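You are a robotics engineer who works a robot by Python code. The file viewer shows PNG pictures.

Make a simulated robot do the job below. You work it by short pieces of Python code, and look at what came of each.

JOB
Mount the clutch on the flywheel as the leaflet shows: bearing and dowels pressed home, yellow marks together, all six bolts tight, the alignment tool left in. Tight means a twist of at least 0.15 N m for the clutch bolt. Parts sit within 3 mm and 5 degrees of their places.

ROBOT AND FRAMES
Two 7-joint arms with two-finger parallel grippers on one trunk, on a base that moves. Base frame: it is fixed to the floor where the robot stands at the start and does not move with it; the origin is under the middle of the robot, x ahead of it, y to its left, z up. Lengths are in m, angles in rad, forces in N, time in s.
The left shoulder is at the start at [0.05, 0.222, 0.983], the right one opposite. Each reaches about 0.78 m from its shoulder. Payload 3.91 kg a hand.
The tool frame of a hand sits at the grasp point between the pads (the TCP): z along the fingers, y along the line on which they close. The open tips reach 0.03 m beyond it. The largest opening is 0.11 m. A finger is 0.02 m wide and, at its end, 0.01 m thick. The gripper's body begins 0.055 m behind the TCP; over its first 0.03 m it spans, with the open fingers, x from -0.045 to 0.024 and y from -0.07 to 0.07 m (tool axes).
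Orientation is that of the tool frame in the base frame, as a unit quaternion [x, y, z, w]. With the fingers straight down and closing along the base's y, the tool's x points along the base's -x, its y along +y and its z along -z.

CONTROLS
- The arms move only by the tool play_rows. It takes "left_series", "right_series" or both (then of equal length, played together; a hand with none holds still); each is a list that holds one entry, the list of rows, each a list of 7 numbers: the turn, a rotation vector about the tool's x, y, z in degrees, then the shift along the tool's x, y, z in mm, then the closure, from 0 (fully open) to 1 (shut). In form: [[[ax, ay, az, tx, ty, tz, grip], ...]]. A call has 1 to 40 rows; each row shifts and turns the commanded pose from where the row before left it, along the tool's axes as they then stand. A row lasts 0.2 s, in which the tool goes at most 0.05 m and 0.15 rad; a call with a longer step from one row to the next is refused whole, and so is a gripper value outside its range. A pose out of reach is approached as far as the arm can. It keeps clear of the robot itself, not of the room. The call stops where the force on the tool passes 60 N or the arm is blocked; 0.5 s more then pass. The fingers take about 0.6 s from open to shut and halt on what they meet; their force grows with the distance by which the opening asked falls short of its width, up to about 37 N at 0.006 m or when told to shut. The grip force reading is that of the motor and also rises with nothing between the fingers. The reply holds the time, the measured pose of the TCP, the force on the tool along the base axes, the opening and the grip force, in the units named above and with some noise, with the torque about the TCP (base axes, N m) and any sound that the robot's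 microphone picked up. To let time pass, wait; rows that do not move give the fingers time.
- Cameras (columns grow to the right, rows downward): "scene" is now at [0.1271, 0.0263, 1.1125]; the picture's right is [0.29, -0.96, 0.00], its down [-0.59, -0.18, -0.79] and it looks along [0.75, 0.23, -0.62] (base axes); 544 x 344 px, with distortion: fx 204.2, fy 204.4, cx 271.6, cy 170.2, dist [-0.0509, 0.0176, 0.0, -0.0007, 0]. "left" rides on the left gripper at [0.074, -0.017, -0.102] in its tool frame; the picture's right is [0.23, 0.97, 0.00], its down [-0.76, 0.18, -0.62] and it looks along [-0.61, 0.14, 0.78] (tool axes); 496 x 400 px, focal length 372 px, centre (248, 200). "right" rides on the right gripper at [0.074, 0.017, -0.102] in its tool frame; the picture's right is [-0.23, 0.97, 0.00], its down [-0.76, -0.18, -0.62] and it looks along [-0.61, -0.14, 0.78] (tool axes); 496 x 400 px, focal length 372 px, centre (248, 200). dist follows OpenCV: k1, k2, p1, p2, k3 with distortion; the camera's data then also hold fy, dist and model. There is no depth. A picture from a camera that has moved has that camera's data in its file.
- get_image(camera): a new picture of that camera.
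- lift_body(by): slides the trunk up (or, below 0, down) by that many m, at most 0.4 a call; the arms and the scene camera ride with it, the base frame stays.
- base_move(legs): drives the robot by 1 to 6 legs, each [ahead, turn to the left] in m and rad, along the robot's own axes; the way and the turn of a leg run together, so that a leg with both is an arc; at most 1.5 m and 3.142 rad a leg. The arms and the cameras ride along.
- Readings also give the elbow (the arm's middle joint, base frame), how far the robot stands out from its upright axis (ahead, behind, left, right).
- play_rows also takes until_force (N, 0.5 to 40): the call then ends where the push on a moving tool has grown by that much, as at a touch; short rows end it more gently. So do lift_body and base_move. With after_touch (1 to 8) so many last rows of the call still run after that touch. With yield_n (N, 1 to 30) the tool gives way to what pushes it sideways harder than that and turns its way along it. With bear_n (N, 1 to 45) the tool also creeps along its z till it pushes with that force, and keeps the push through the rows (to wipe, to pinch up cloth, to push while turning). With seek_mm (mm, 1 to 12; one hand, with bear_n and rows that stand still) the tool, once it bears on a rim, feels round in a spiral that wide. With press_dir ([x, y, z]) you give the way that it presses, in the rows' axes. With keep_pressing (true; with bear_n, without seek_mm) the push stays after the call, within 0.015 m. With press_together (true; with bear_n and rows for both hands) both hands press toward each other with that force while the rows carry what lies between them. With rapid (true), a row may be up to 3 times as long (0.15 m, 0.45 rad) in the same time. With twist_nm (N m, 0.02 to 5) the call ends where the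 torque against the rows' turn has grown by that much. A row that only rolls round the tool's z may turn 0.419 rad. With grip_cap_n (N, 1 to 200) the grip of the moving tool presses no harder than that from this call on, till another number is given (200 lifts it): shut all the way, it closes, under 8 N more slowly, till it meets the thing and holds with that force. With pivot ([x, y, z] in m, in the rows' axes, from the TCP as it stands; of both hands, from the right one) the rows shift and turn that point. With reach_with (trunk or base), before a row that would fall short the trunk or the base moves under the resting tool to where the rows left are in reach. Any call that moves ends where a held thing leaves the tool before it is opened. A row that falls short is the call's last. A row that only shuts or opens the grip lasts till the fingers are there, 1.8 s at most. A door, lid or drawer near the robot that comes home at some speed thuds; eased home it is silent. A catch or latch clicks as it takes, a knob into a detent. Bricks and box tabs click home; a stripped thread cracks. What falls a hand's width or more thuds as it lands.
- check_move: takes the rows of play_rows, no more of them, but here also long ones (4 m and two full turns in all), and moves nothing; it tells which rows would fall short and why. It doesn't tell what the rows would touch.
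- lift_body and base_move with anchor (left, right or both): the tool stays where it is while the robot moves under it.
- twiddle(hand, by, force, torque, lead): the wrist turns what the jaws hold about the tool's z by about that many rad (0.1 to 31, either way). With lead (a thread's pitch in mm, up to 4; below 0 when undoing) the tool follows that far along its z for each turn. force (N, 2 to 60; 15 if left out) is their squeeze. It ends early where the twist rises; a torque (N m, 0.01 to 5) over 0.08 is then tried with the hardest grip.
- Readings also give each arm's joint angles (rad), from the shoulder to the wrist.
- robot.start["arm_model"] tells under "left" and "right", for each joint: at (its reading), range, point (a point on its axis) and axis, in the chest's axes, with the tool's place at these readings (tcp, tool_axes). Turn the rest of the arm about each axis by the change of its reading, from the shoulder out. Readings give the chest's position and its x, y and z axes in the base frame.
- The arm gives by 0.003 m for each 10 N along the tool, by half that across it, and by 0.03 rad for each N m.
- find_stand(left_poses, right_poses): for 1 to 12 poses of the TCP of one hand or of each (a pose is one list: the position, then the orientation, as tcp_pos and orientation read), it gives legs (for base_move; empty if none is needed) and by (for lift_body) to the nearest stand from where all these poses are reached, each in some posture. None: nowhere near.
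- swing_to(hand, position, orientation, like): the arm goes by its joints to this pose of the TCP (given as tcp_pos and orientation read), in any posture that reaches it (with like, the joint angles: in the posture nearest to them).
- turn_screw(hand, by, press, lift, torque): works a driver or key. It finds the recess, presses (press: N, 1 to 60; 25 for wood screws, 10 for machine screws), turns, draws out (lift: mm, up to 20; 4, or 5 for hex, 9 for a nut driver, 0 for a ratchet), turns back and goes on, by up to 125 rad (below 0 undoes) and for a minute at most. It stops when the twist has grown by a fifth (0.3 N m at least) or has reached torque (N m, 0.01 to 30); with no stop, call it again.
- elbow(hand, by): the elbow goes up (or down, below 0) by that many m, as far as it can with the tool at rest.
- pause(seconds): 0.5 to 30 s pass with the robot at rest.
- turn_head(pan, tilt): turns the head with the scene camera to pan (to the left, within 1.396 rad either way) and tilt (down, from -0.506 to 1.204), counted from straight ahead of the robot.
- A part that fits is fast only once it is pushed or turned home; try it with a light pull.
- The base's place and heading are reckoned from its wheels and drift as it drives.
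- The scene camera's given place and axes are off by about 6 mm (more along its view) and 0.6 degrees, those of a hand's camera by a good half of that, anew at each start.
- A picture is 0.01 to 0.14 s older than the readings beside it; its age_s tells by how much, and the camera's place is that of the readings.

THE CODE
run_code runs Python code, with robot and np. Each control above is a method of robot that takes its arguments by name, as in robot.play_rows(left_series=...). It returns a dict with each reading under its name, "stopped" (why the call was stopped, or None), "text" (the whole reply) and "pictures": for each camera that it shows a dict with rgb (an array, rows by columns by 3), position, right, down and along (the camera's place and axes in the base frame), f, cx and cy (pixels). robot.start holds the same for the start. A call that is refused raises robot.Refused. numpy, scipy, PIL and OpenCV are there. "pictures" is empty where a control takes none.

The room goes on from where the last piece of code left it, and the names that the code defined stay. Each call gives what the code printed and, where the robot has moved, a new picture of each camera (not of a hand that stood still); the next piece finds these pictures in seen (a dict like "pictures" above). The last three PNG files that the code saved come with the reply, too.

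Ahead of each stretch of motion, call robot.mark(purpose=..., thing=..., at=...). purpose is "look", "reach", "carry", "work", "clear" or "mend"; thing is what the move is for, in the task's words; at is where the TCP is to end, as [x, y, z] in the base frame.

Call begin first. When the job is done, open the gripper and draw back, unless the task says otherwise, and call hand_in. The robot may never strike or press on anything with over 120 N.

Request:
begin()

```text
The code runs in /workdir/runs/start0.
clock: 0.0
left_tcp_pos: [0.306, 0.1535, 1.184]
left_orientation: [-0.001, 1.0, -0.001, -0.001]
left_ft_force: [-0.5, 0.0, 0.2]
left_torque: [-0.02, 0.04, 0.02]
left_gripper_width: 0.1101
left_grasp_force: 0.1
left_joint angles: [2.82, 0.499, -1.974, 1.405, -0.545, 2.011, -2.224]
left_elbow: [0.1417, 0.3512, 1.2363]
right_tcp_pos: [0.3761, -0.1461, 1.1662]
right_orientation: [0.0, 1.0, 0.0, -0.001]
right_ft_force: [0.0, 0.1, 0.3]
right_torque: [0.0, 0.01, -0.04]
right_gripper_width: 0.1099
right_grasp_force: 0.1
right_joint angles: [2.609, 0.422, -1.899, 1.227, -0.716, 2.011, -2.299]
right_elbow: [0.2001, -0.3275, 1.2224]
trunk travel left (down, up): [-0.225, 0.257]
robot x, y, heading: [0.0038, -0.004, 0.005]
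stands out: [0.424, 0.293, 0.421, 0.399]
chest position: [0.0005, -0.0003, 0.9842]
chest axes: [[1.0, 0.0, 0.0], [0.0, 1.0, 0.0], [0.0, 0.0, 1.0]]
head pan, tilt: [0.293, 0.663]
at 0 s; pictures: scene, right, left
```

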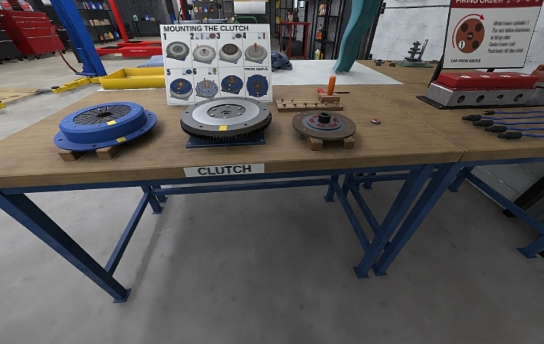

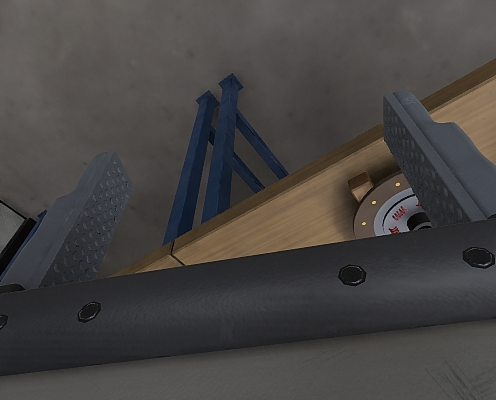

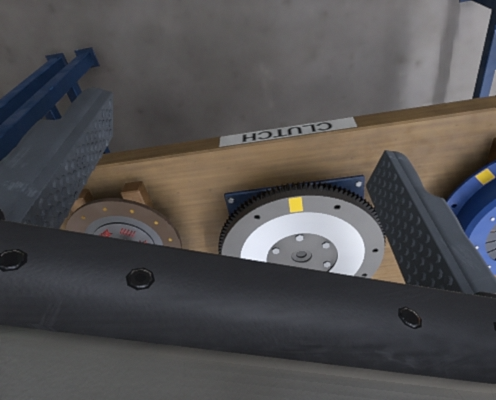

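```python
from PIL import Image
import cv2, json
print(robot.start.keys())
for k,v in robot.start['pictures'].items():
    print(k,{a:(b if a!='rgb' else b.shape) for a,b in v.items()})
print(robot.start['arm_model'])
def zoom(p,box,s=6,name='z.png'):
    rgb=p['rgb'] if isinstance(p,dict) else p
    x0,y0,x1,y1=box
    c=rgb[y0:y1,x0:x1]
    c=cv2.resize(c,None,fx=s,fy=s,interpolation=cv2.INTER_CUBIC)
    Image.fromarray(c).save(name)
P0=robot.start['pictures']
zoom(P0['scene'],(150,15,285,115),8,'a.png')
zoom(P0['scene'],(260,65,400,165),8,'b.png')
zoom(P0['scene'],(40,80,290,180),5,'c.png')
```

```text
dict_keys(['stopped', 'text', 'clock', 'left_tcp_pos', 'left_orientation', 'left_ft_force', 'left_torque', 'left_gripper_width', 'left_grasp_force', 'left_joint angles', 'left_elbow', 'right_tcp_pos', 'right_orientation', 'right_ft_force', 'right_torque', 'right_gripper_width', 'right_grasp_force', 'right_joint angles', 'right_elbow', 'trunk travel left (down, up)', 'robot x, y, heading', 'stands out', 'chest position', 'chest axes', 'head pan, tilt', 'pictures', 'arm_model'])
scene {'position': array([0.1271, 0.0263, 1.1125]), 'right': array([ 0.2887, -0.9574,  0.    ]), 'down': array([-0.5891, -0.1777, -0.7883]), 'along': array([ 0.7547,  0.2276, -0.6153]), 'f': 204.2, 'cx': 271.6, 'cy': 170.2, 'fy': 204.4, 'dist': array([-0.0509,  0.0176,  0.    , -0.0007,  0.    ]), 'model': 'radial', 'age_s': 0.033, 'rgb': (344, 544, 3)}
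right {'position': array([ 0.3023, -0.1294,  1.2678]), 'right': array([2.272e-01, 9.738e-01, 6.000e-04]), 'down': array([ 0.7609, -0.1778,  0.624 ]), 'along': array([ 0.6078, -0.1414, -0.7814]), 'f': 371.5, 'cx': 248.0, 'cy': 200.0, 'age_s': 0.03, 'rgb': (400, 496, 3)}
left {'position': array([0.2308, 0.137 , 1.2876]), 'right': array([-0.23  ,  0.9732, -0.0012]), 'down': array([0.7607, 0.1806, 0.6234]), 'along': array([ 0.607 ,  0.1425, -0.7818]), 'f': 371.5, 'cx': 248.0, 'cy': 200.0, 'age_s': 0.029, 'rgb': (400, 496, 3)}
{'left': {'at': [2.81993, 0.49882, -1.97467, 1.40499, -0.54454, 2.00992, -2.22303], 'range': [[-1.15192, 2.96706], [-0.40143, 2.56563], [-2.56563, 2.56563], [0.03491, 2.51327], [-2.86234, 2.86234], [-2.00713, 2.00713], [-3.00197, 3.00197]], 'point': [[0.05, 0.1578, 0.0], [0.05, 0.2222, 0.0], [0.0748, 0.2649, 0.0744], [0.1429, 0.3484, 0.2538], [0.1974, 0.2944, 0.3086], [0.3052, 0.1539, 0.3921], [0.3053, 0.1538, 0.3371]], 'axis': [[0.0, -1.0, 0.0], [-0.9487, 0.0, 0.3162], [-0.2777, -0.4784, -0.8331], [0.813, 0.345, -0.4691], [-0.5507, 0.7175, -0.4266], [0.7935, 0.6086, -0.0006], [-0.0004, 0.0016, 1.0]], 'slides': [False, False, False, False, False, False, False], 'tcp': [0.3053, 0.1536, 0.2021], 'tool_axes': [[-1.0, -0.0021, -0.0004], [-0.0021, 1.0, -0.0016], [0.0004, -0.0016, -1.0]]}, 'right': {'at': [2.60909, 0.42167, -1.89857, 1.22697, -0.71593, 2.00992, -2.29842], 'range': [[-1.15192, 2.96706], [-0.40143, 2.56563], [-2.56563, 2.56563], [0.03491, 2.51327], [-2.86234, 2.86234], [-2.00713, 2.00713], [-3.00197, 3.00197]], 'point': [[0.05, -0.1578, 0.0], [0.05, -0.2222, 0.0], [0.0914, -0.2588, 0.0702], [0.1973, -0.3267, 0.2374], [0.2584, -0.278, 0.2902], [0.3763, -0.1458, 0.3735], [0.3763, -0.1458, 0.3185]], 'axis': [[0.0, -1.0, 0.0], [0.8616, 0.0, -0.5076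], [0.4632, -0.4092, 0.7861], [-0.7489, 0.2937, 0.5941], [0.6024, 0.6754, 0.4254], [-0.7464, 0.6655, 0.0003], [0.0, 0.0004, -1.0]], 'slides': [False, False, False, False, False, False, False], 'tcp': [0.3763, -0.1457, 0.1835], 'tool_axes': [[-1.0, 0.0005, 0.0], [0.0005, 1.0, 0.0004], [0.0, 0.0004, -1.0]]}}
at 0 s; pictures: a.png, b.png, c.png
```

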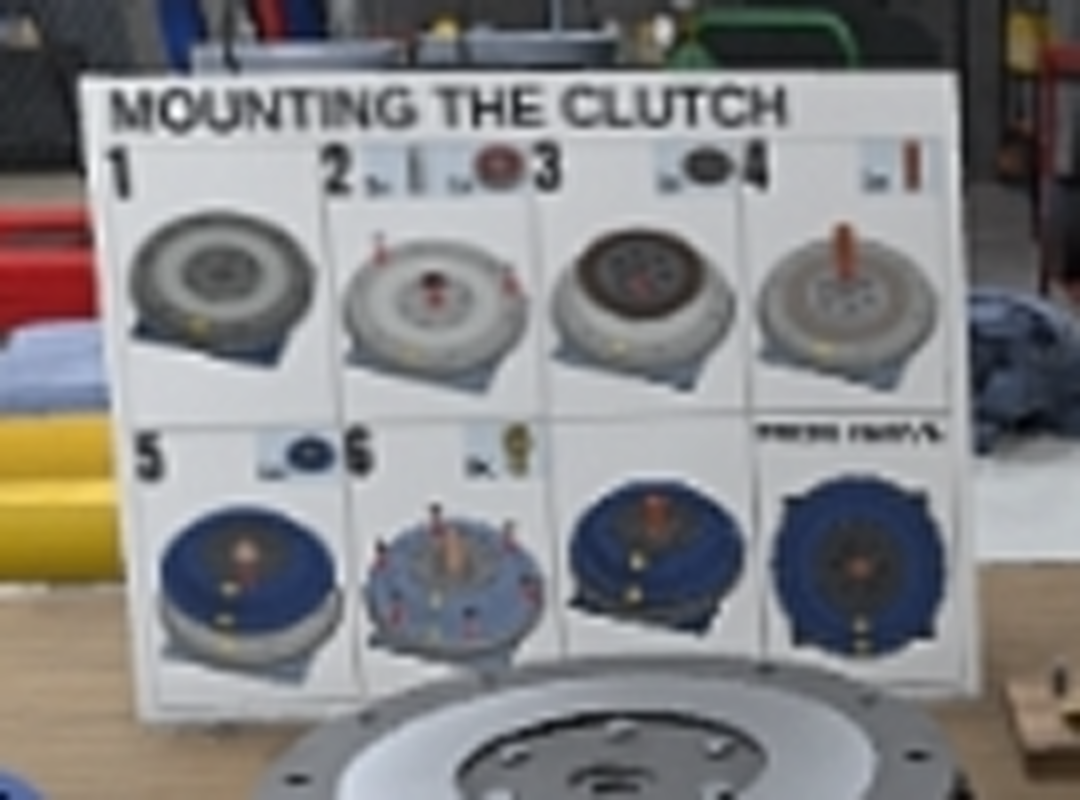

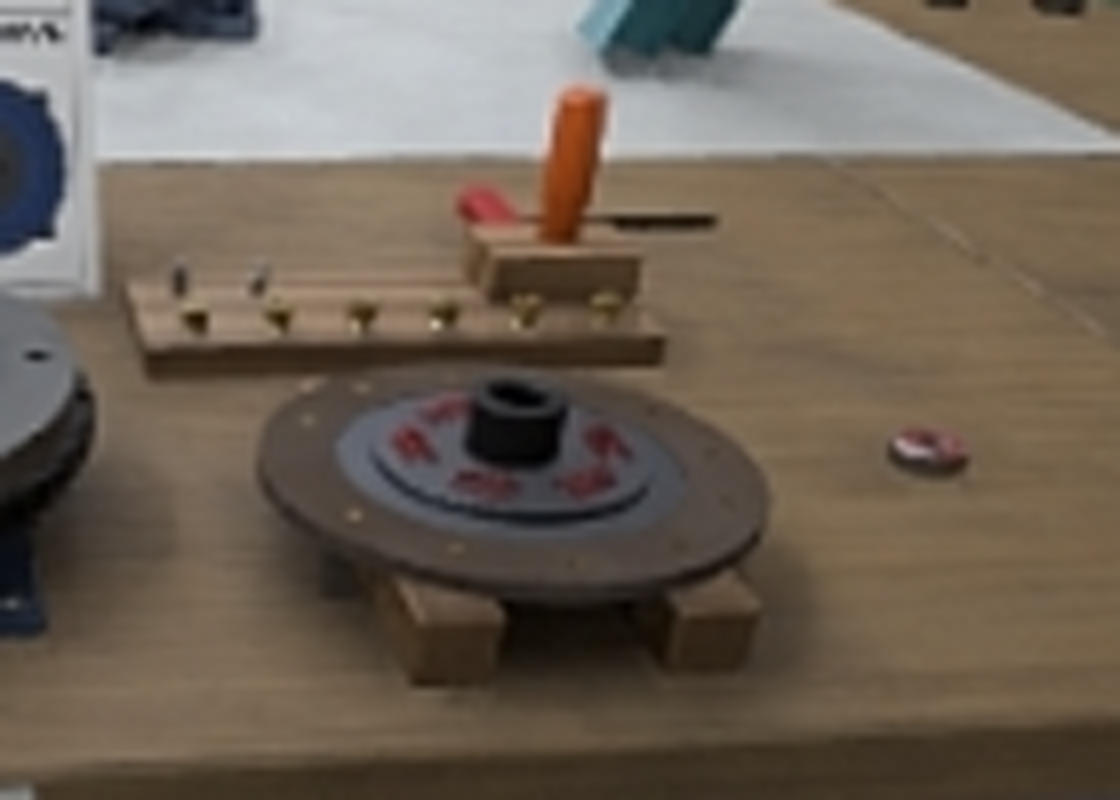

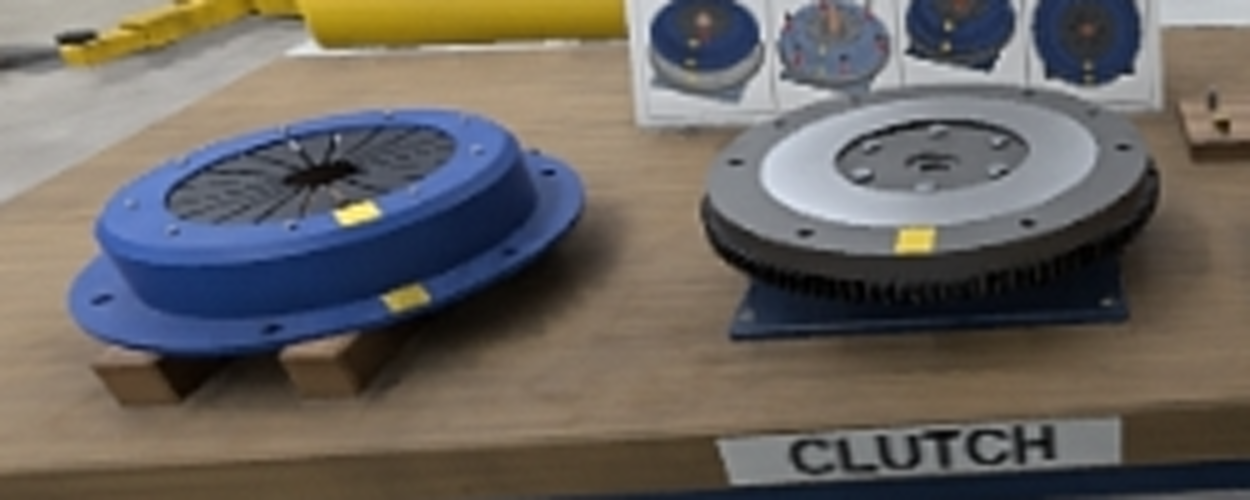

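```python
from scipy.spatial.transform import Rotation as R
from scipy.optimize import least_squares
np.set_printoptions(precision=4,suppress=True,linewidth=150)
def Kd(p):
    K=np.array([[p['f'],0,p['cx']],[0,p.get('fy',p['f']),p['cy']],[0,0,1.]])
    d=np.array(p.get('dist',np.zeros(5)),float)
    return K,d
def Rc(p):
    M=np.array([p['right'],p['down'],p['along']],float)
    u,s,vt=np.linalg.svd(M); return u@vt
def ray(p,uv):
    K,d=Kd(p)
    n=cv2.undistortPoints(np.array(uv,float).reshape(-1,1,2),K,d).reshape(-1,2)
    v=np.c_[n,np.ones(len(n))]@Rc(p)
    v/=np.linalg.norm(v,axis=1)[:,None]
    return v if np.ndim(uv)>1 else v[0]
def proj(p,X):
    K,d=Kd(p)
    Xc=(np.array(X,float).reshape(-1,3)-p['position'])@Rc(p).T
    uv,_=cv2.projectPoints(Xc,np.zeros(3),np.zeros(3),K,d)
    uv=uv.reshape(-1,2)
    return uv if np.ndim(X)>1 else uv[0]
def onz(p,uv,z):
    v=ray(p,uv); o=np.array(p['position'])
    return o+v*((z-o[2])/v[...,2])[...,None]
def tri(*obs):
    A=np.zeros((3,3));b=np.zeros(3)
    for p,uv in obs:
        v=ray(p,uv);M=np.eye(3)-np.outer(v,v);A+=M;b+=M@p['position']
    X=np.linalg.solve(A,b)
    return X,[np.round(proj(p,X)-uv,1) for p,uv in obs]
def avg(cam,n=8):
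    ps=[robot.get_image(camera=cam)['pictures'][cam] for i in range(n)]
    p=dict(ps[-1]); p['rgb']=np.clip(np.mean([q['rgb'].astype(float) for q in ps],0)+.5,0,255).astype(np.uint8)
    for k in ['position','right','down','along']: p[k]=np.mean([q[k] for q in ps],0)
    return p
r=robot.get_image(camera='scene'); print(r['text']); print(r.keys())
S0=avg('scene');L0=avg('left');R0=avg('right')
print(robot.get_image(camera='scene')['text'])
def zoom(p,box,s=6,name='z.png',grid=10,pts=None,gain=1.0):
    rgb=p['rgb'] if isinstance(p,dict) else p
    x0,y0,x1,y1=[int(b) for b in box]
    x0=max(x0,0);y0=max(y0,0);x1=min(x1,rgb.shape[1]);y1=min(y1,rgb.shape[0])
    c=rgb[y0:y1,x0:x1]
    if gain!=1.0: c=(255*(c/255.)**(1/gain)).astype(np.uint8)
    c=cv2.resize(c,None,fx=s,fy=s,interpolation=cv2.INTER_CUBIC).copy()
    f=lambda u,v:(int(round((u-x0+.5)*s-.5)),int(round((v-y0+.5)*s-.5)))
    if grid:
        for u in range((x0//grid+1)*grid,x1,grid):
            a=f(u,y0)[0]; cv2.line(c,(a,0),(a,8),(0,255,0),1); cv2.putText(c,str(u),(a-12,20),0,0.38,(0,255,0),1)
        for v in range((y0//grid+1)*grid,y1,grid):
            a=f(x0,v)[1]; cv2.line(c,(0,a),(8,a),(0,255,0),1); cv2.putText(c,str(v),(10,a+4),0,0.38,(0,255,0),1)
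    if pts is not None:
        for u,v in np.reshape(pts,(-1,2)):
            cv2.circle(c,f(u,v),1,(255,0,255),-1)
    Image.fromarray(c).save(name)
zoom(L0,(205,160,395,290),6,'a.png')
zoom(S0,(172,88,282,155),10,'b.png')
zoom(S0,(268,68,388,158),10,'c.png')
```

```text
taken
dict_keys(['stopped', 'text', 'taken', 'pictures'])
taken
at 0 s; pictures: a.png, b.png, c.png
```

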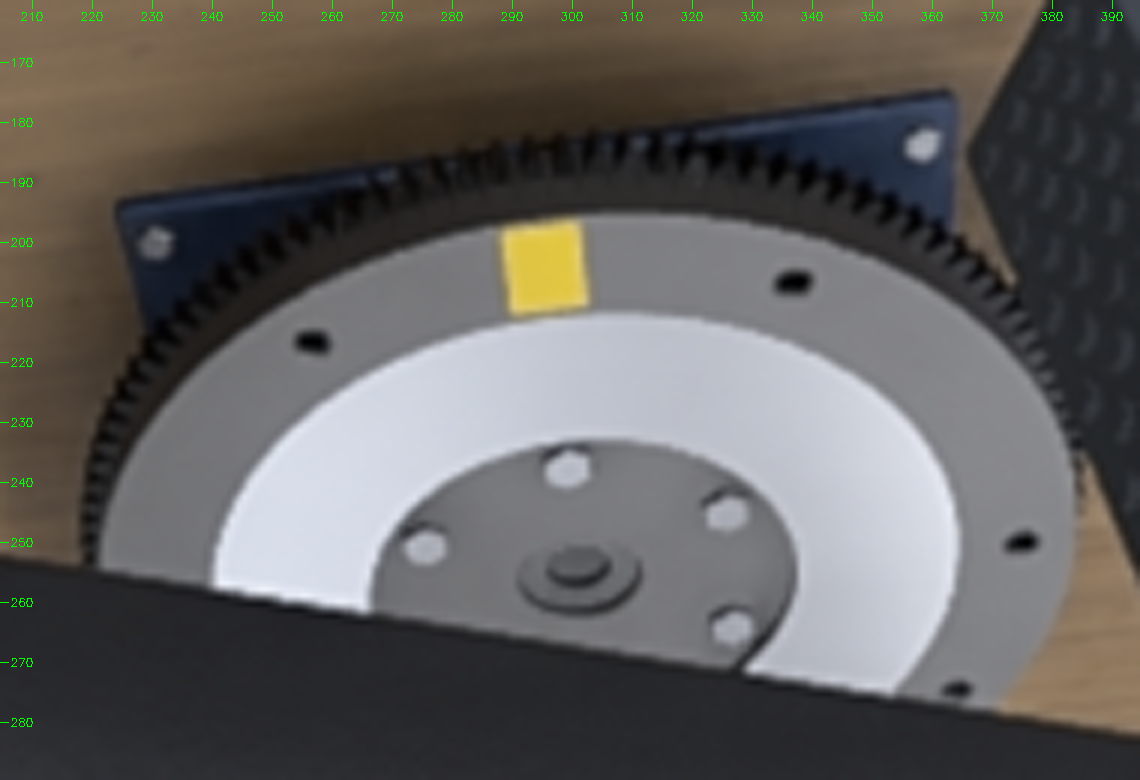

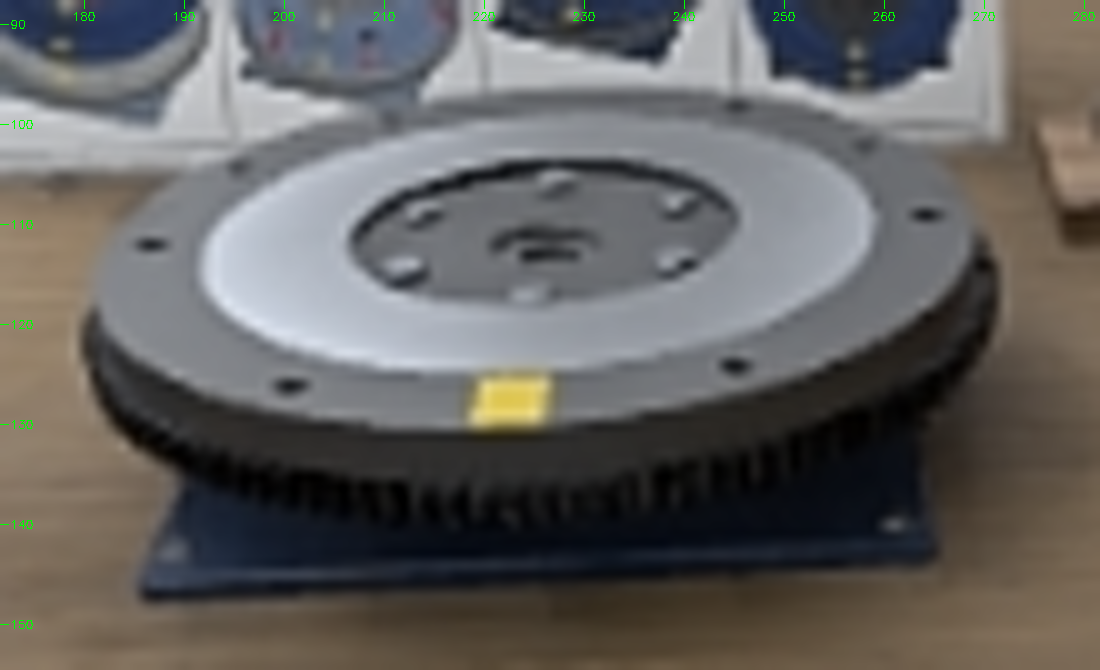

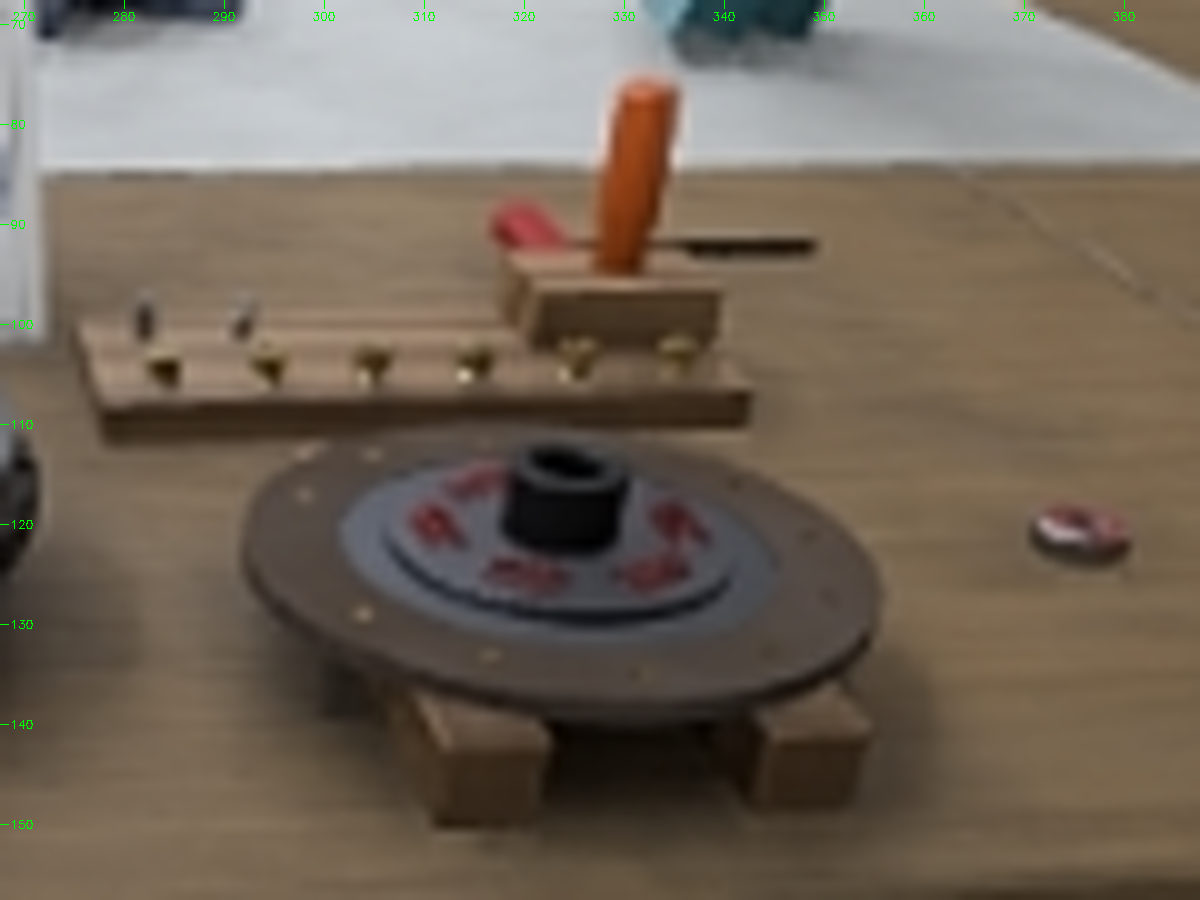

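```python
for n,a,b in [('h1',(200.6,126.1),(336.9,206.7)),('h2',(245.1,124.1),(256.7,216.7)),('h3',(186.6,111.9),(374.9,250.1)),('d1',(195.4,104.1),(364.2,274.6)),('yel',(222.8,127.4),(295.5,204.4)),('plateL',(185.7,146.2),(363.5,175.5)),('plateR',(265.3,142),(224,193.8)),('screwL',(189,142.5),(358.5,183.6)),('screwR',(261,139.9),(230.6,200.1))]:
    print(n,tri((S0,a),(L0,b)))
zoom(S0,(45,92,170,168),9,'a.png')
zoom(R0,(335,160,445,245),9,'b.png')
zoom(L0,(50,170,200,260),7,'c.png')
```

```text
h1 (array([0.5261, 0.334 , 0.8856]), [array([-0.2,  0.1]), array([-0.4,  0.2])])
h2 (array([0.5697, 0.2299, 0.8854]), [array([ 0.2, -0.1]), array([ 0.3, -0.1])])
h3 (array([0.5932, 0.4229, 0.8871]), [array([-0.2,  0.1]), array([-0.4,  0.2])])
d1 (array([0.6472, 0.4285, 0.8904]), [array([-0.3,  0.1]), array([-0.5,  0.2])])
yel (array([0.5355, 0.2764, 0.8855]), [array([-0.1,  0. ]), array([-0.2,  0.1])])
plateL (array([0.4976, 0.3735, 0.8363]), [array([-0.5,  0.1]), array([-0.8,  0.4])])
plateR (array([0.5783, 0.1803, 0.836 ]), [array([-0.1,  0. ]), array([-0.2,  0.1])])
screwL (array([0.5098, 0.3701, 0.8413]), [array([-0.3,  0.1]), array([-0.6,  0.3])])
screwR (array([0.587 , 0.194 , 0.8361]), [array([ 0.4, -0.1]), array([ 0.7, -0.3])])
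at 0 s; pictures: a.png, b.png, c.png
```

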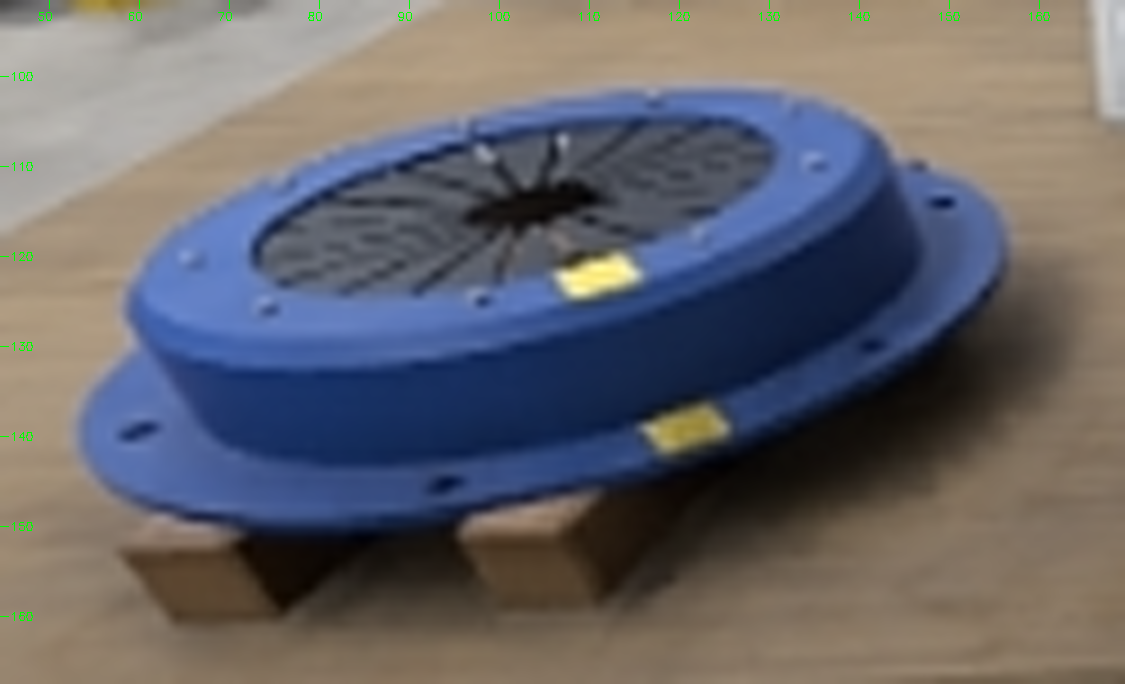

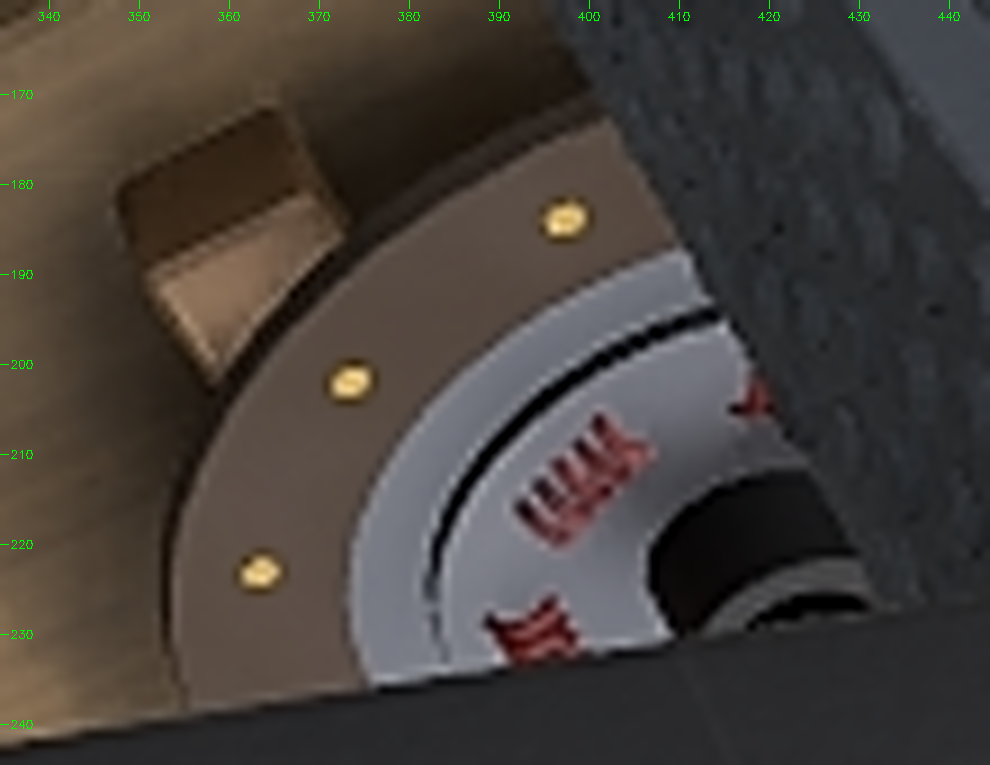

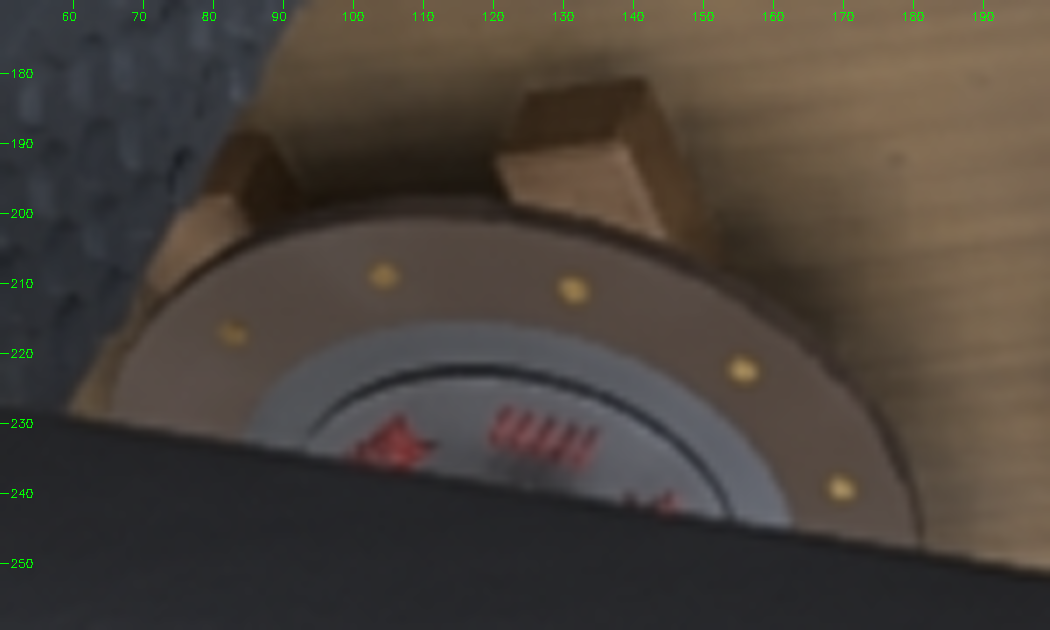

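```python
print(tri((S0,(311,150.2)),(L0,(141.5,181))), tri((S0,(321.3,150)),(L0,(124.5,183))))
print(tri((S0,(352.8,148.2)),(R0,(347.5,180.5))), tri((S0,(342.5,148.5)),(R0,(364.3,171.3))))
print(tri((S0,(304,129)),(L0,(155.7,222.4))),tri((S0,(316.7,133)),(L0,(131.4,211))))
print(tri((S0,(331.7,134.8)),(L0,(104.3,209)),(R0,(397.3,184))))
zt=0.831
e=onz(S0,[(0,177),(100,172),(300,160.5),(440,152)],zt);print('edge',e)
th=0.396
U=np.array([np.cos(th),np.sin(th),0]);V=np.array([-np.sin(th),np.cos(th),0])
def uv(X): return np.array([np.dot(X,U),np.dot(X,V),np.array(X)[...,2]]).T
print(uv(e))
H=onz(S0,[(200.6,126.1),(245.1,124.1),(264.2,109),(258.3,102),(245.4,98),(210.6,99.5),(195.4,104.1),(186.6,111.9)],0.886);print(uv(H))
print('bearing',uv(onz(S0,(375.6,121),zt+.005)))
print('disc',uv(onz(S0,(324.4,114),zt+.06)))
print('tray',uv(onz(S0,[(278,112),(342.5,110)],zt)))
print('cover',uv(onz(S0,[(60,139.5),(93.7,145.3),(141,129.8),(148.6,114),(146,110),(120.3,139)],zt+.03)))
def topview(p,z,ur,vr,res=0.001,name='top.png',save=True):
    us=np.arange(ur[1],ur[0],-res);vs=np.arange(vr[1],vr[0],-res)
    G=us[:,None,None]*U+vs[None,:,None]*V+np.array([0,0,z])
    m=proj(p,G.reshape(-1,3)).reshape(len(us),len(vs),2).astype(np.float32)
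    im=cv2.remap(p['rgb'],m[...,0],m[...,1],cv2.INTER_CUBIC)
    if save: Image.fromarray(im).save(name)
    return im
_=topview(S0,zt,(0.45,1.35),(-0.7,0.7),0.00125)
zoom(S0,(155,20,280,110),10,'a.png',grid=0)
```

```text
(array([0.5878, 0.0564, 0.8281]), [array([ 0.7, -0.2]), array([ 1.2, -0.4])]) (array([0.5989, 0.0309, 0.8267]), [array([ 0.6, -0.2]), array([ 1.1, -0.3])])
(array([ 0.6579, -0.0543,  0.8099]), [array([0.8, 0.7]), array([1.8, 0.7])]) (array([ 0.6482, -0.0274,  0.8087]), [array([1.1, 1. ]), array([2.7, 1. ])])
(array([0.6386, 0.0871, 0.8596]), [array([ 0.4, -0.1]), array([ 0.7, -0.2])]) (array([0.6214, 0.0504, 0.8619]), [array([ 0.5, -0.2]), array([ 1. , -0.3])])
(array([0.6453, 0.0071, 0.8483]), [array([1.9, 0.8]), array([1.2, 2.6]), array([ 2.1, -2. ])])
edge [[ 0.2754  0.6989  0.831 ]
 [ 0.3533  0.5022  0.831 ]
 [ 0.528   0.0763  0.831 ]
 [ 0.6736 -0.2691  0.831 ]]
[[ 0.5237  0.5386  0.831 ]
 [ 0.5197  0.3271  0.831 ]
 [ 0.5166 -0.1332  0.831 ]
 [ 0.5176 -0.508   0.831 ]]
[[ 0.6138  0.1046  0.886 ]
 [ 0.6126 -0.0071  0.886 ]
 [ 0.7094 -0.0631  0.886 ]
 [ 0.7706 -0.0489  0.886 ]
 [ 0.8138 -0.008   0.886 ]
 [ 0.8128  0.1062  0.886 ]
 [ 0.7755  0.1484  0.886 ]
 [ 0.7137  0.1617  0.886 ]]
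bearing [ 0.7035 -0.4248  0.836 ]
disc [ 0.6446 -0.2245  0.891 ]
tray [[ 0.8175 -0.119   0.831 ]
 [ 0.8152 -0.3569  0.831 ]]
cover [[0.6325 0.473  0.861 ]
 [0.5915 0.366  0.861 ]
 [0.6643 0.2806 0.861 ]
 [0.7769 0.3013 0.861 ]
 [0.8135 0.3231 0.861 ]
 [0.6168 0.314  0.861 ]]
at 0 s; pictures: top.png, a.png
```

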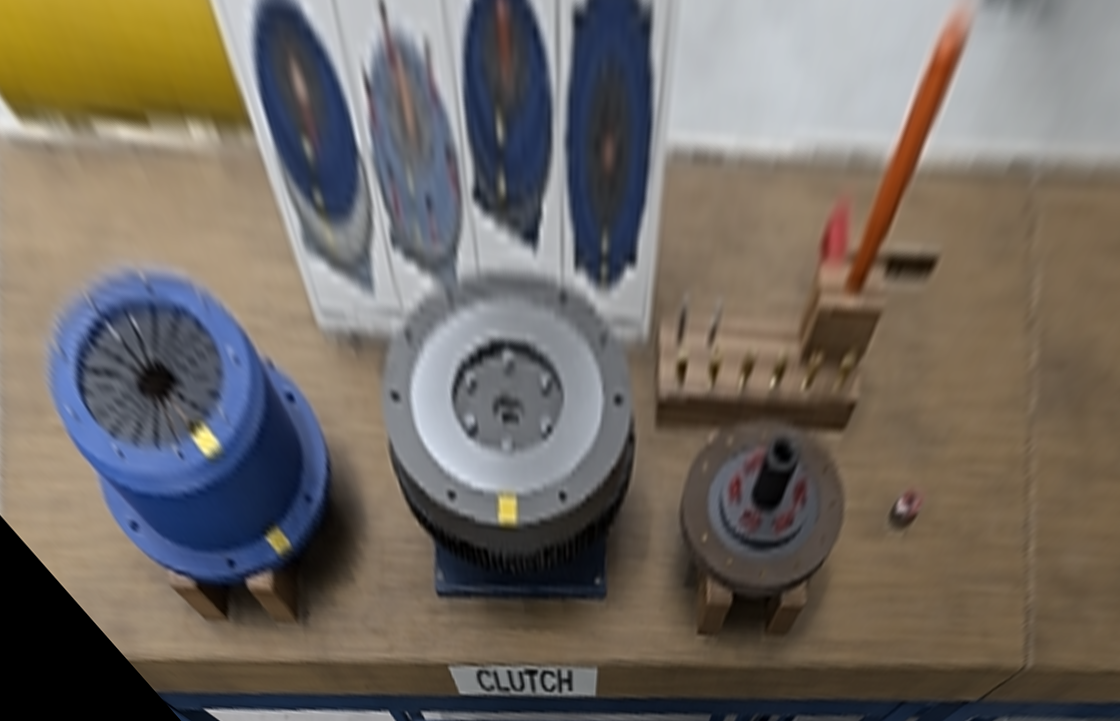

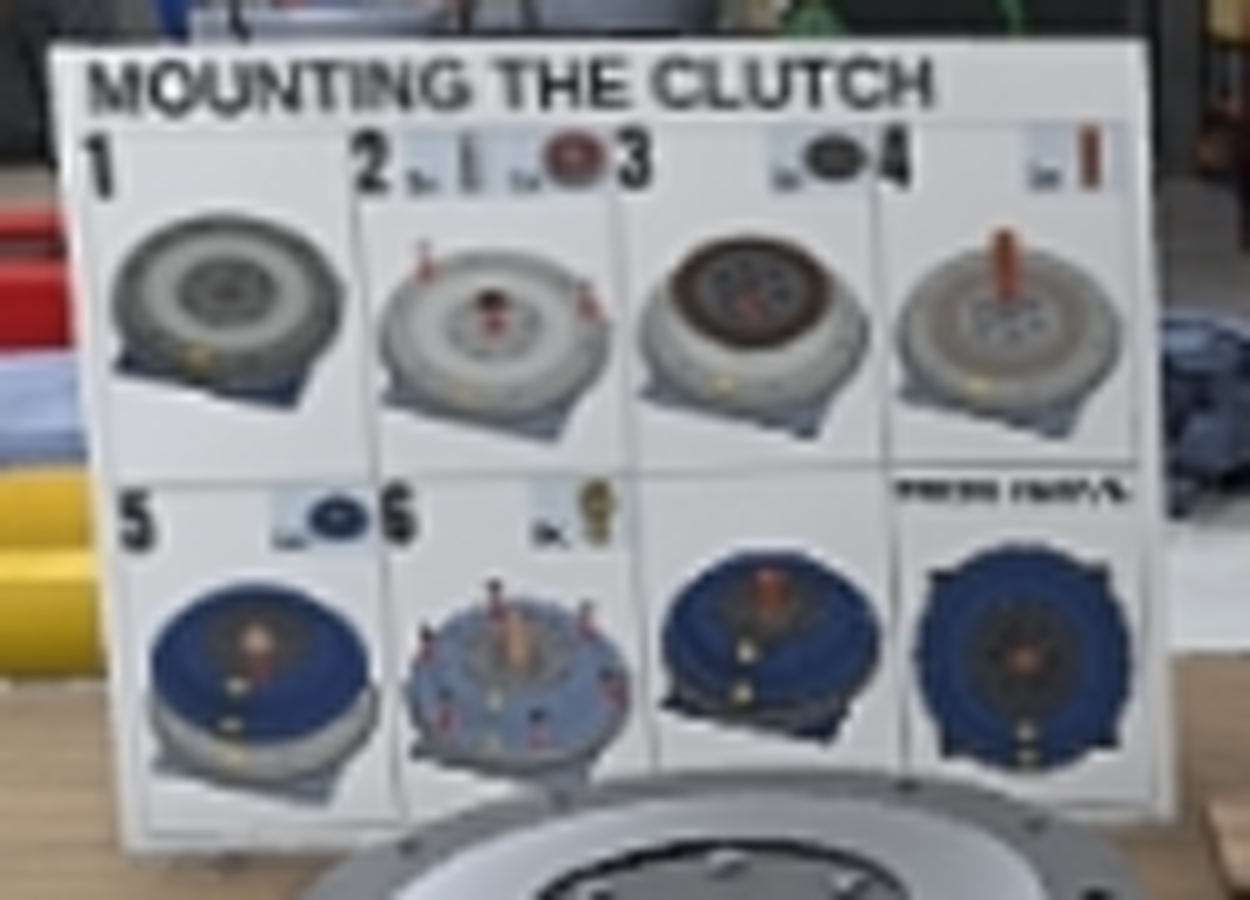

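```python
AM=robot.start['arm_model']
def fk(hand,q,allp=False):
    m=AM[hand];Rm=np.eye(3);t=np.zeros(3);pts=[]
    for i in range(7):
        a=np.array(m['axis'][i]);a=a/np.linalg.norm(a);p=np.array(m['point'][i])
        pts.append(Rm@p+t)
        Ri=R.from_rotvec(a*(q[i]-m['at'][i])).as_matrix()
        t=Rm@(p-Ri@p)+t;Rm=Rm@Ri
    T=np.array(m['tool_axes']).T
    u,s,vt=np.linalg.svd(T);T=u@vt
    if allp: return Rm@np.array(m['tcp'])+t,Rm@T,np.array(pts)
    return Rm@np.array(m['tcp'])+t,Rm@T
for h in ['left','right']:
    print(fk(h,np.zeros(7),True))
def down(yaw,pitch=0,roll=0):
    # fingers down; yaw about base z; pitch>0 leans the fingertips ahead (away from the camera side)
    return R.from_euler('z',yaw)*R.from_euler('y',-pitch)*R.from_euler('x',roll)*R.from_quat([0,1,0,0])
def B(u,v,z): return u*U+v*V+np.array([0,0,z])
def pose(p,r): return list(map(float,p))+list(map(float,r.as_quat()))
r=robot.find_stand(right_poses=[pose(B(0.70,-0.425,0.86),down(th)),pose(B(0.89,-0.14,0.89),down(th)),pose(B(0.9,-0.33,0.93),down(th)),pose(B(0.77,0.15,0.92),down(th))]);print(r['text'])
r=robot.find_stand(right_poses=[pose(B(1.03,-0.35,0.86),down(th))]);print(r['text'])
r=robot.find_stand(right_poses=[pose(B(1.15,-0.35,0.86),down(th))]);print(r['text'])
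zoom(S0,(0,150,544,344),2,'a.png',grid=0,gain=1.6)
```

```text
(array([ 0.0498,  0.2222, -0.7755]), array([[-1.    , -0.0001, -0.    ],
       [-0.0001,  1.    ,  0.0001],
       [ 0.    ,  0.0001, -1.    ]]), array([[ 0.05  ,  0.1578,  0.    ],
       [ 0.05  ,  0.2222,  0.    ],
       [ 0.05  ,  0.2222, -0.0893],
       [ 0.07  ,  0.2222, -0.2976],
       [ 0.05  ,  0.2222, -0.3897],
       [ 0.05  ,  0.2222, -0.5855],
       [ 0.0499,  0.2222, -0.6405]]))
(array([ 0.05  , -0.2221, -0.7755]), array([[-1.    ,  0.0002,  0.    ],
       [ 0.0002,  1.    ,  0.0001],
       [-0.    ,  0.0001, -1.    ]]), array([[ 0.05  , -0.1578,  0.    ],
       [ 0.05  , -0.2222,  0.    ],
       [ 0.05  , -0.2222, -0.0893],
       [ 0.07  , -0.2223, -0.2976],
       [ 0.05  , -0.2222, -0.3898],
       [ 0.05  , -0.2222, -0.5855],
       [ 0.05  , -0.2222, -0.6405]]))
legs: [[0.0, 0.244], [0.3092, 0.0], [0.0, 0.803]]
by: 0.0
legs: [[0.375, 0.0], [0.0, 1.047]]
by: 0.0
legs: None
by: None
at 0 s; pictures: scene, a.png
```

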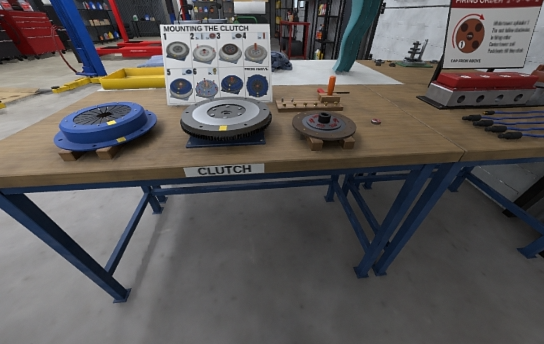

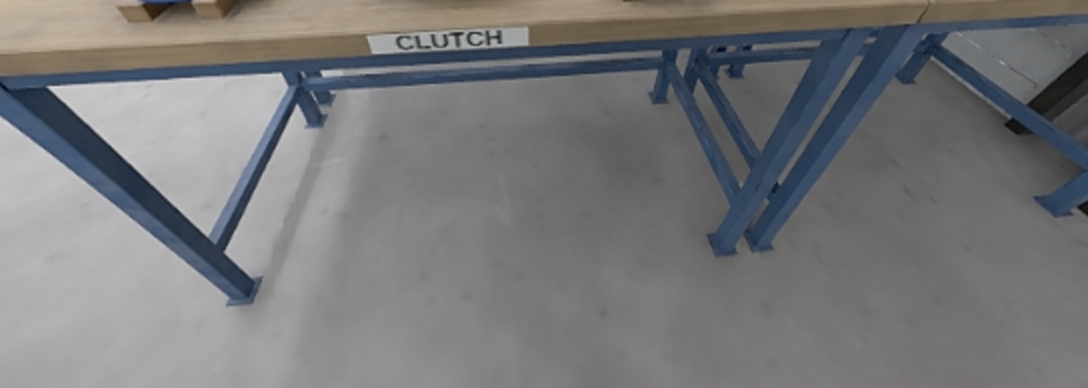

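```python
robot.mark(purpose="reach",thing="bearing",at=[0.376,-0.146,1.366])
r=robot.lift_body(by=0.2);print(r['text'])
r=robot.turn_head(pan=0.0,tilt=1.0);print(r['text'])
S1=avg('scene');L1=avg('left');R1=avg('right')
zoom(S1,(0,0,544,344),2.4,'a.png',grid=20,gain=1.4)
```

```text
clock: 2.8
left_tcp_pos: [0.3048, 0.1528, 1.3853]
left_orientation: [-0.001, 1.0, -0.001, -0.001]
left_ft_force: [0.5, -0.1, -0.7]
left_torque: [0.0, 0.03, -0.02]
left_gripper_width: 0.1101
left_grasp_force: 0.0
left_joint angles: [2.82, 0.501, -1.976, 1.41, -0.545, 2.005, -2.222]
left_elbow: [0.144, 0.3498, 1.4404]
right_tcp_pos: [0.3758, -0.1461, 1.3671]
right_orientation: [0.0, 1.0, 0.0, -0.001]
right_ft_force: [0.4, 0.4, -0.1]
right_torque: [-0.02, 0.03, 0.0]
right_gripper_width: 0.1099
right_grasp_force: 0.1
right_joint angles: [2.609, 0.424, -1.901, 1.234, -0.716, 2.005, -2.297]
right_elbow: [0.1965, -0.3293, 1.4194]
trunk travel left (down, up): [-0.425, 0.057]
robot x, y, heading: [0.0038, -0.004, 0.005]
stands out: [0.424, 0.293, 0.422, 0.399]
chest position: [-0.0002, 0.001, 1.1854]
chest axes: [[1.0, 0.0, 0.0001], [0.0, 1.0, 0.0], [-0.0001, 0.0, 1.0]]
head pan, tilt: [0.293, 0.663]
clock: 4.0
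left_tcp_pos: [0.305, 0.1528, 1.3853]
left_orientation: [-0.001, 1.0, -0.001, -0.001]
left_ft_force: [-0.7, 0.2, 0.5]
left_torque: [0.02, -0.01, -0.02]
left_gripper_width: 0.1101
left_grasp_force: 0.0
left_joint angles: [2.82, 0.499, -1.976, 1.408, -0.545, 2.009, -2.222]
left_elbow: [0.1423, 0.3487, 1.4372]
right_tcp_pos: [0.3759, -0.1462, 1.3673]
right_orientation: [0.0, 1.0, 0.0, -0.001]
right_ft_force: [0.1, 0.2, -1.1]
right_torque: [0.04, 0.0, -0.02]
right_gripper_width: 0.1099
right_grasp_force: 0.0
right_joint angles: [2.609, 0.422, -1.899, 1.23, -0.716, 2.009, -2.297]
right_elbow: [0.1965, -0.3293, 1.4194]
trunk travel left (down, up): [-0.425, 0.057]
robot x, y, heading: [0.0038, -0.004, 0.005]
stands out: [0.424, 0.293, 0.421, 0.399]
chest position: [-0.0001, 0.0005, 1.1839]
chest axes: [[1.0, 0.0, 0.0], [0.0, 1.0, 0.0], [0.0, 0.0, 1.0]]
head pan, tilt: [0.002, 0.998]
at 4 s; pictures: scene, right, left, a.png
```

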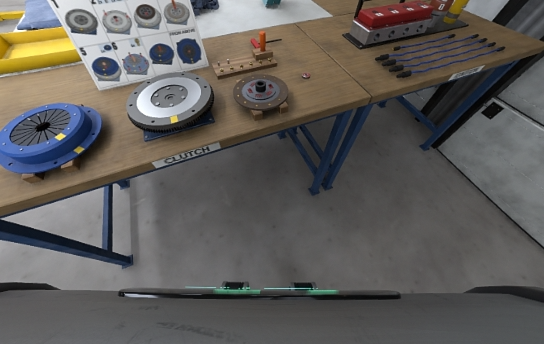

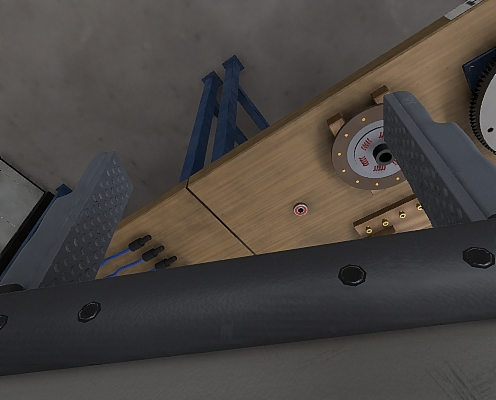

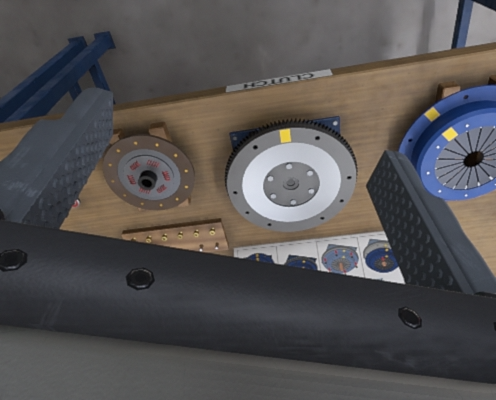

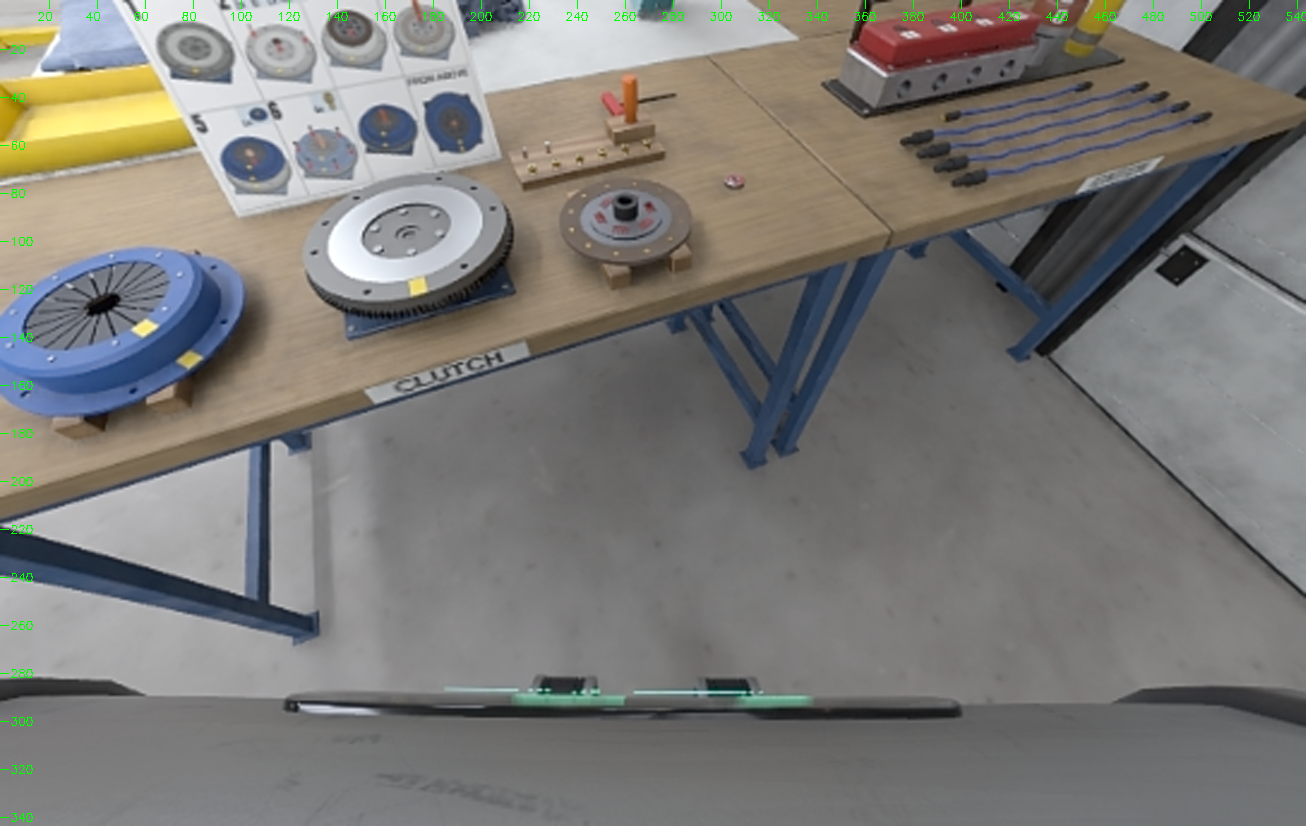

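```python
print(S1['position'])
zoom(S1,(205,22,320,122),10,'a.png')
zoom(R1,(280,100,440,245),7,'b.png')
zoom(L1,(385,75,496,210),8,'c.png')
print(uv(onz(S1,[(126,262),(313,191),(327,187)],0)))
```

```text
[0.1129 0.0001 1.2851]
[[ 0.602   0.684   0.    ]
 [ 0.5946 -0.5635  0.    ]
 [ 0.5839 -0.6716  0.    ]]
at 4 s; pictures: a.png, b.png, c.png
```

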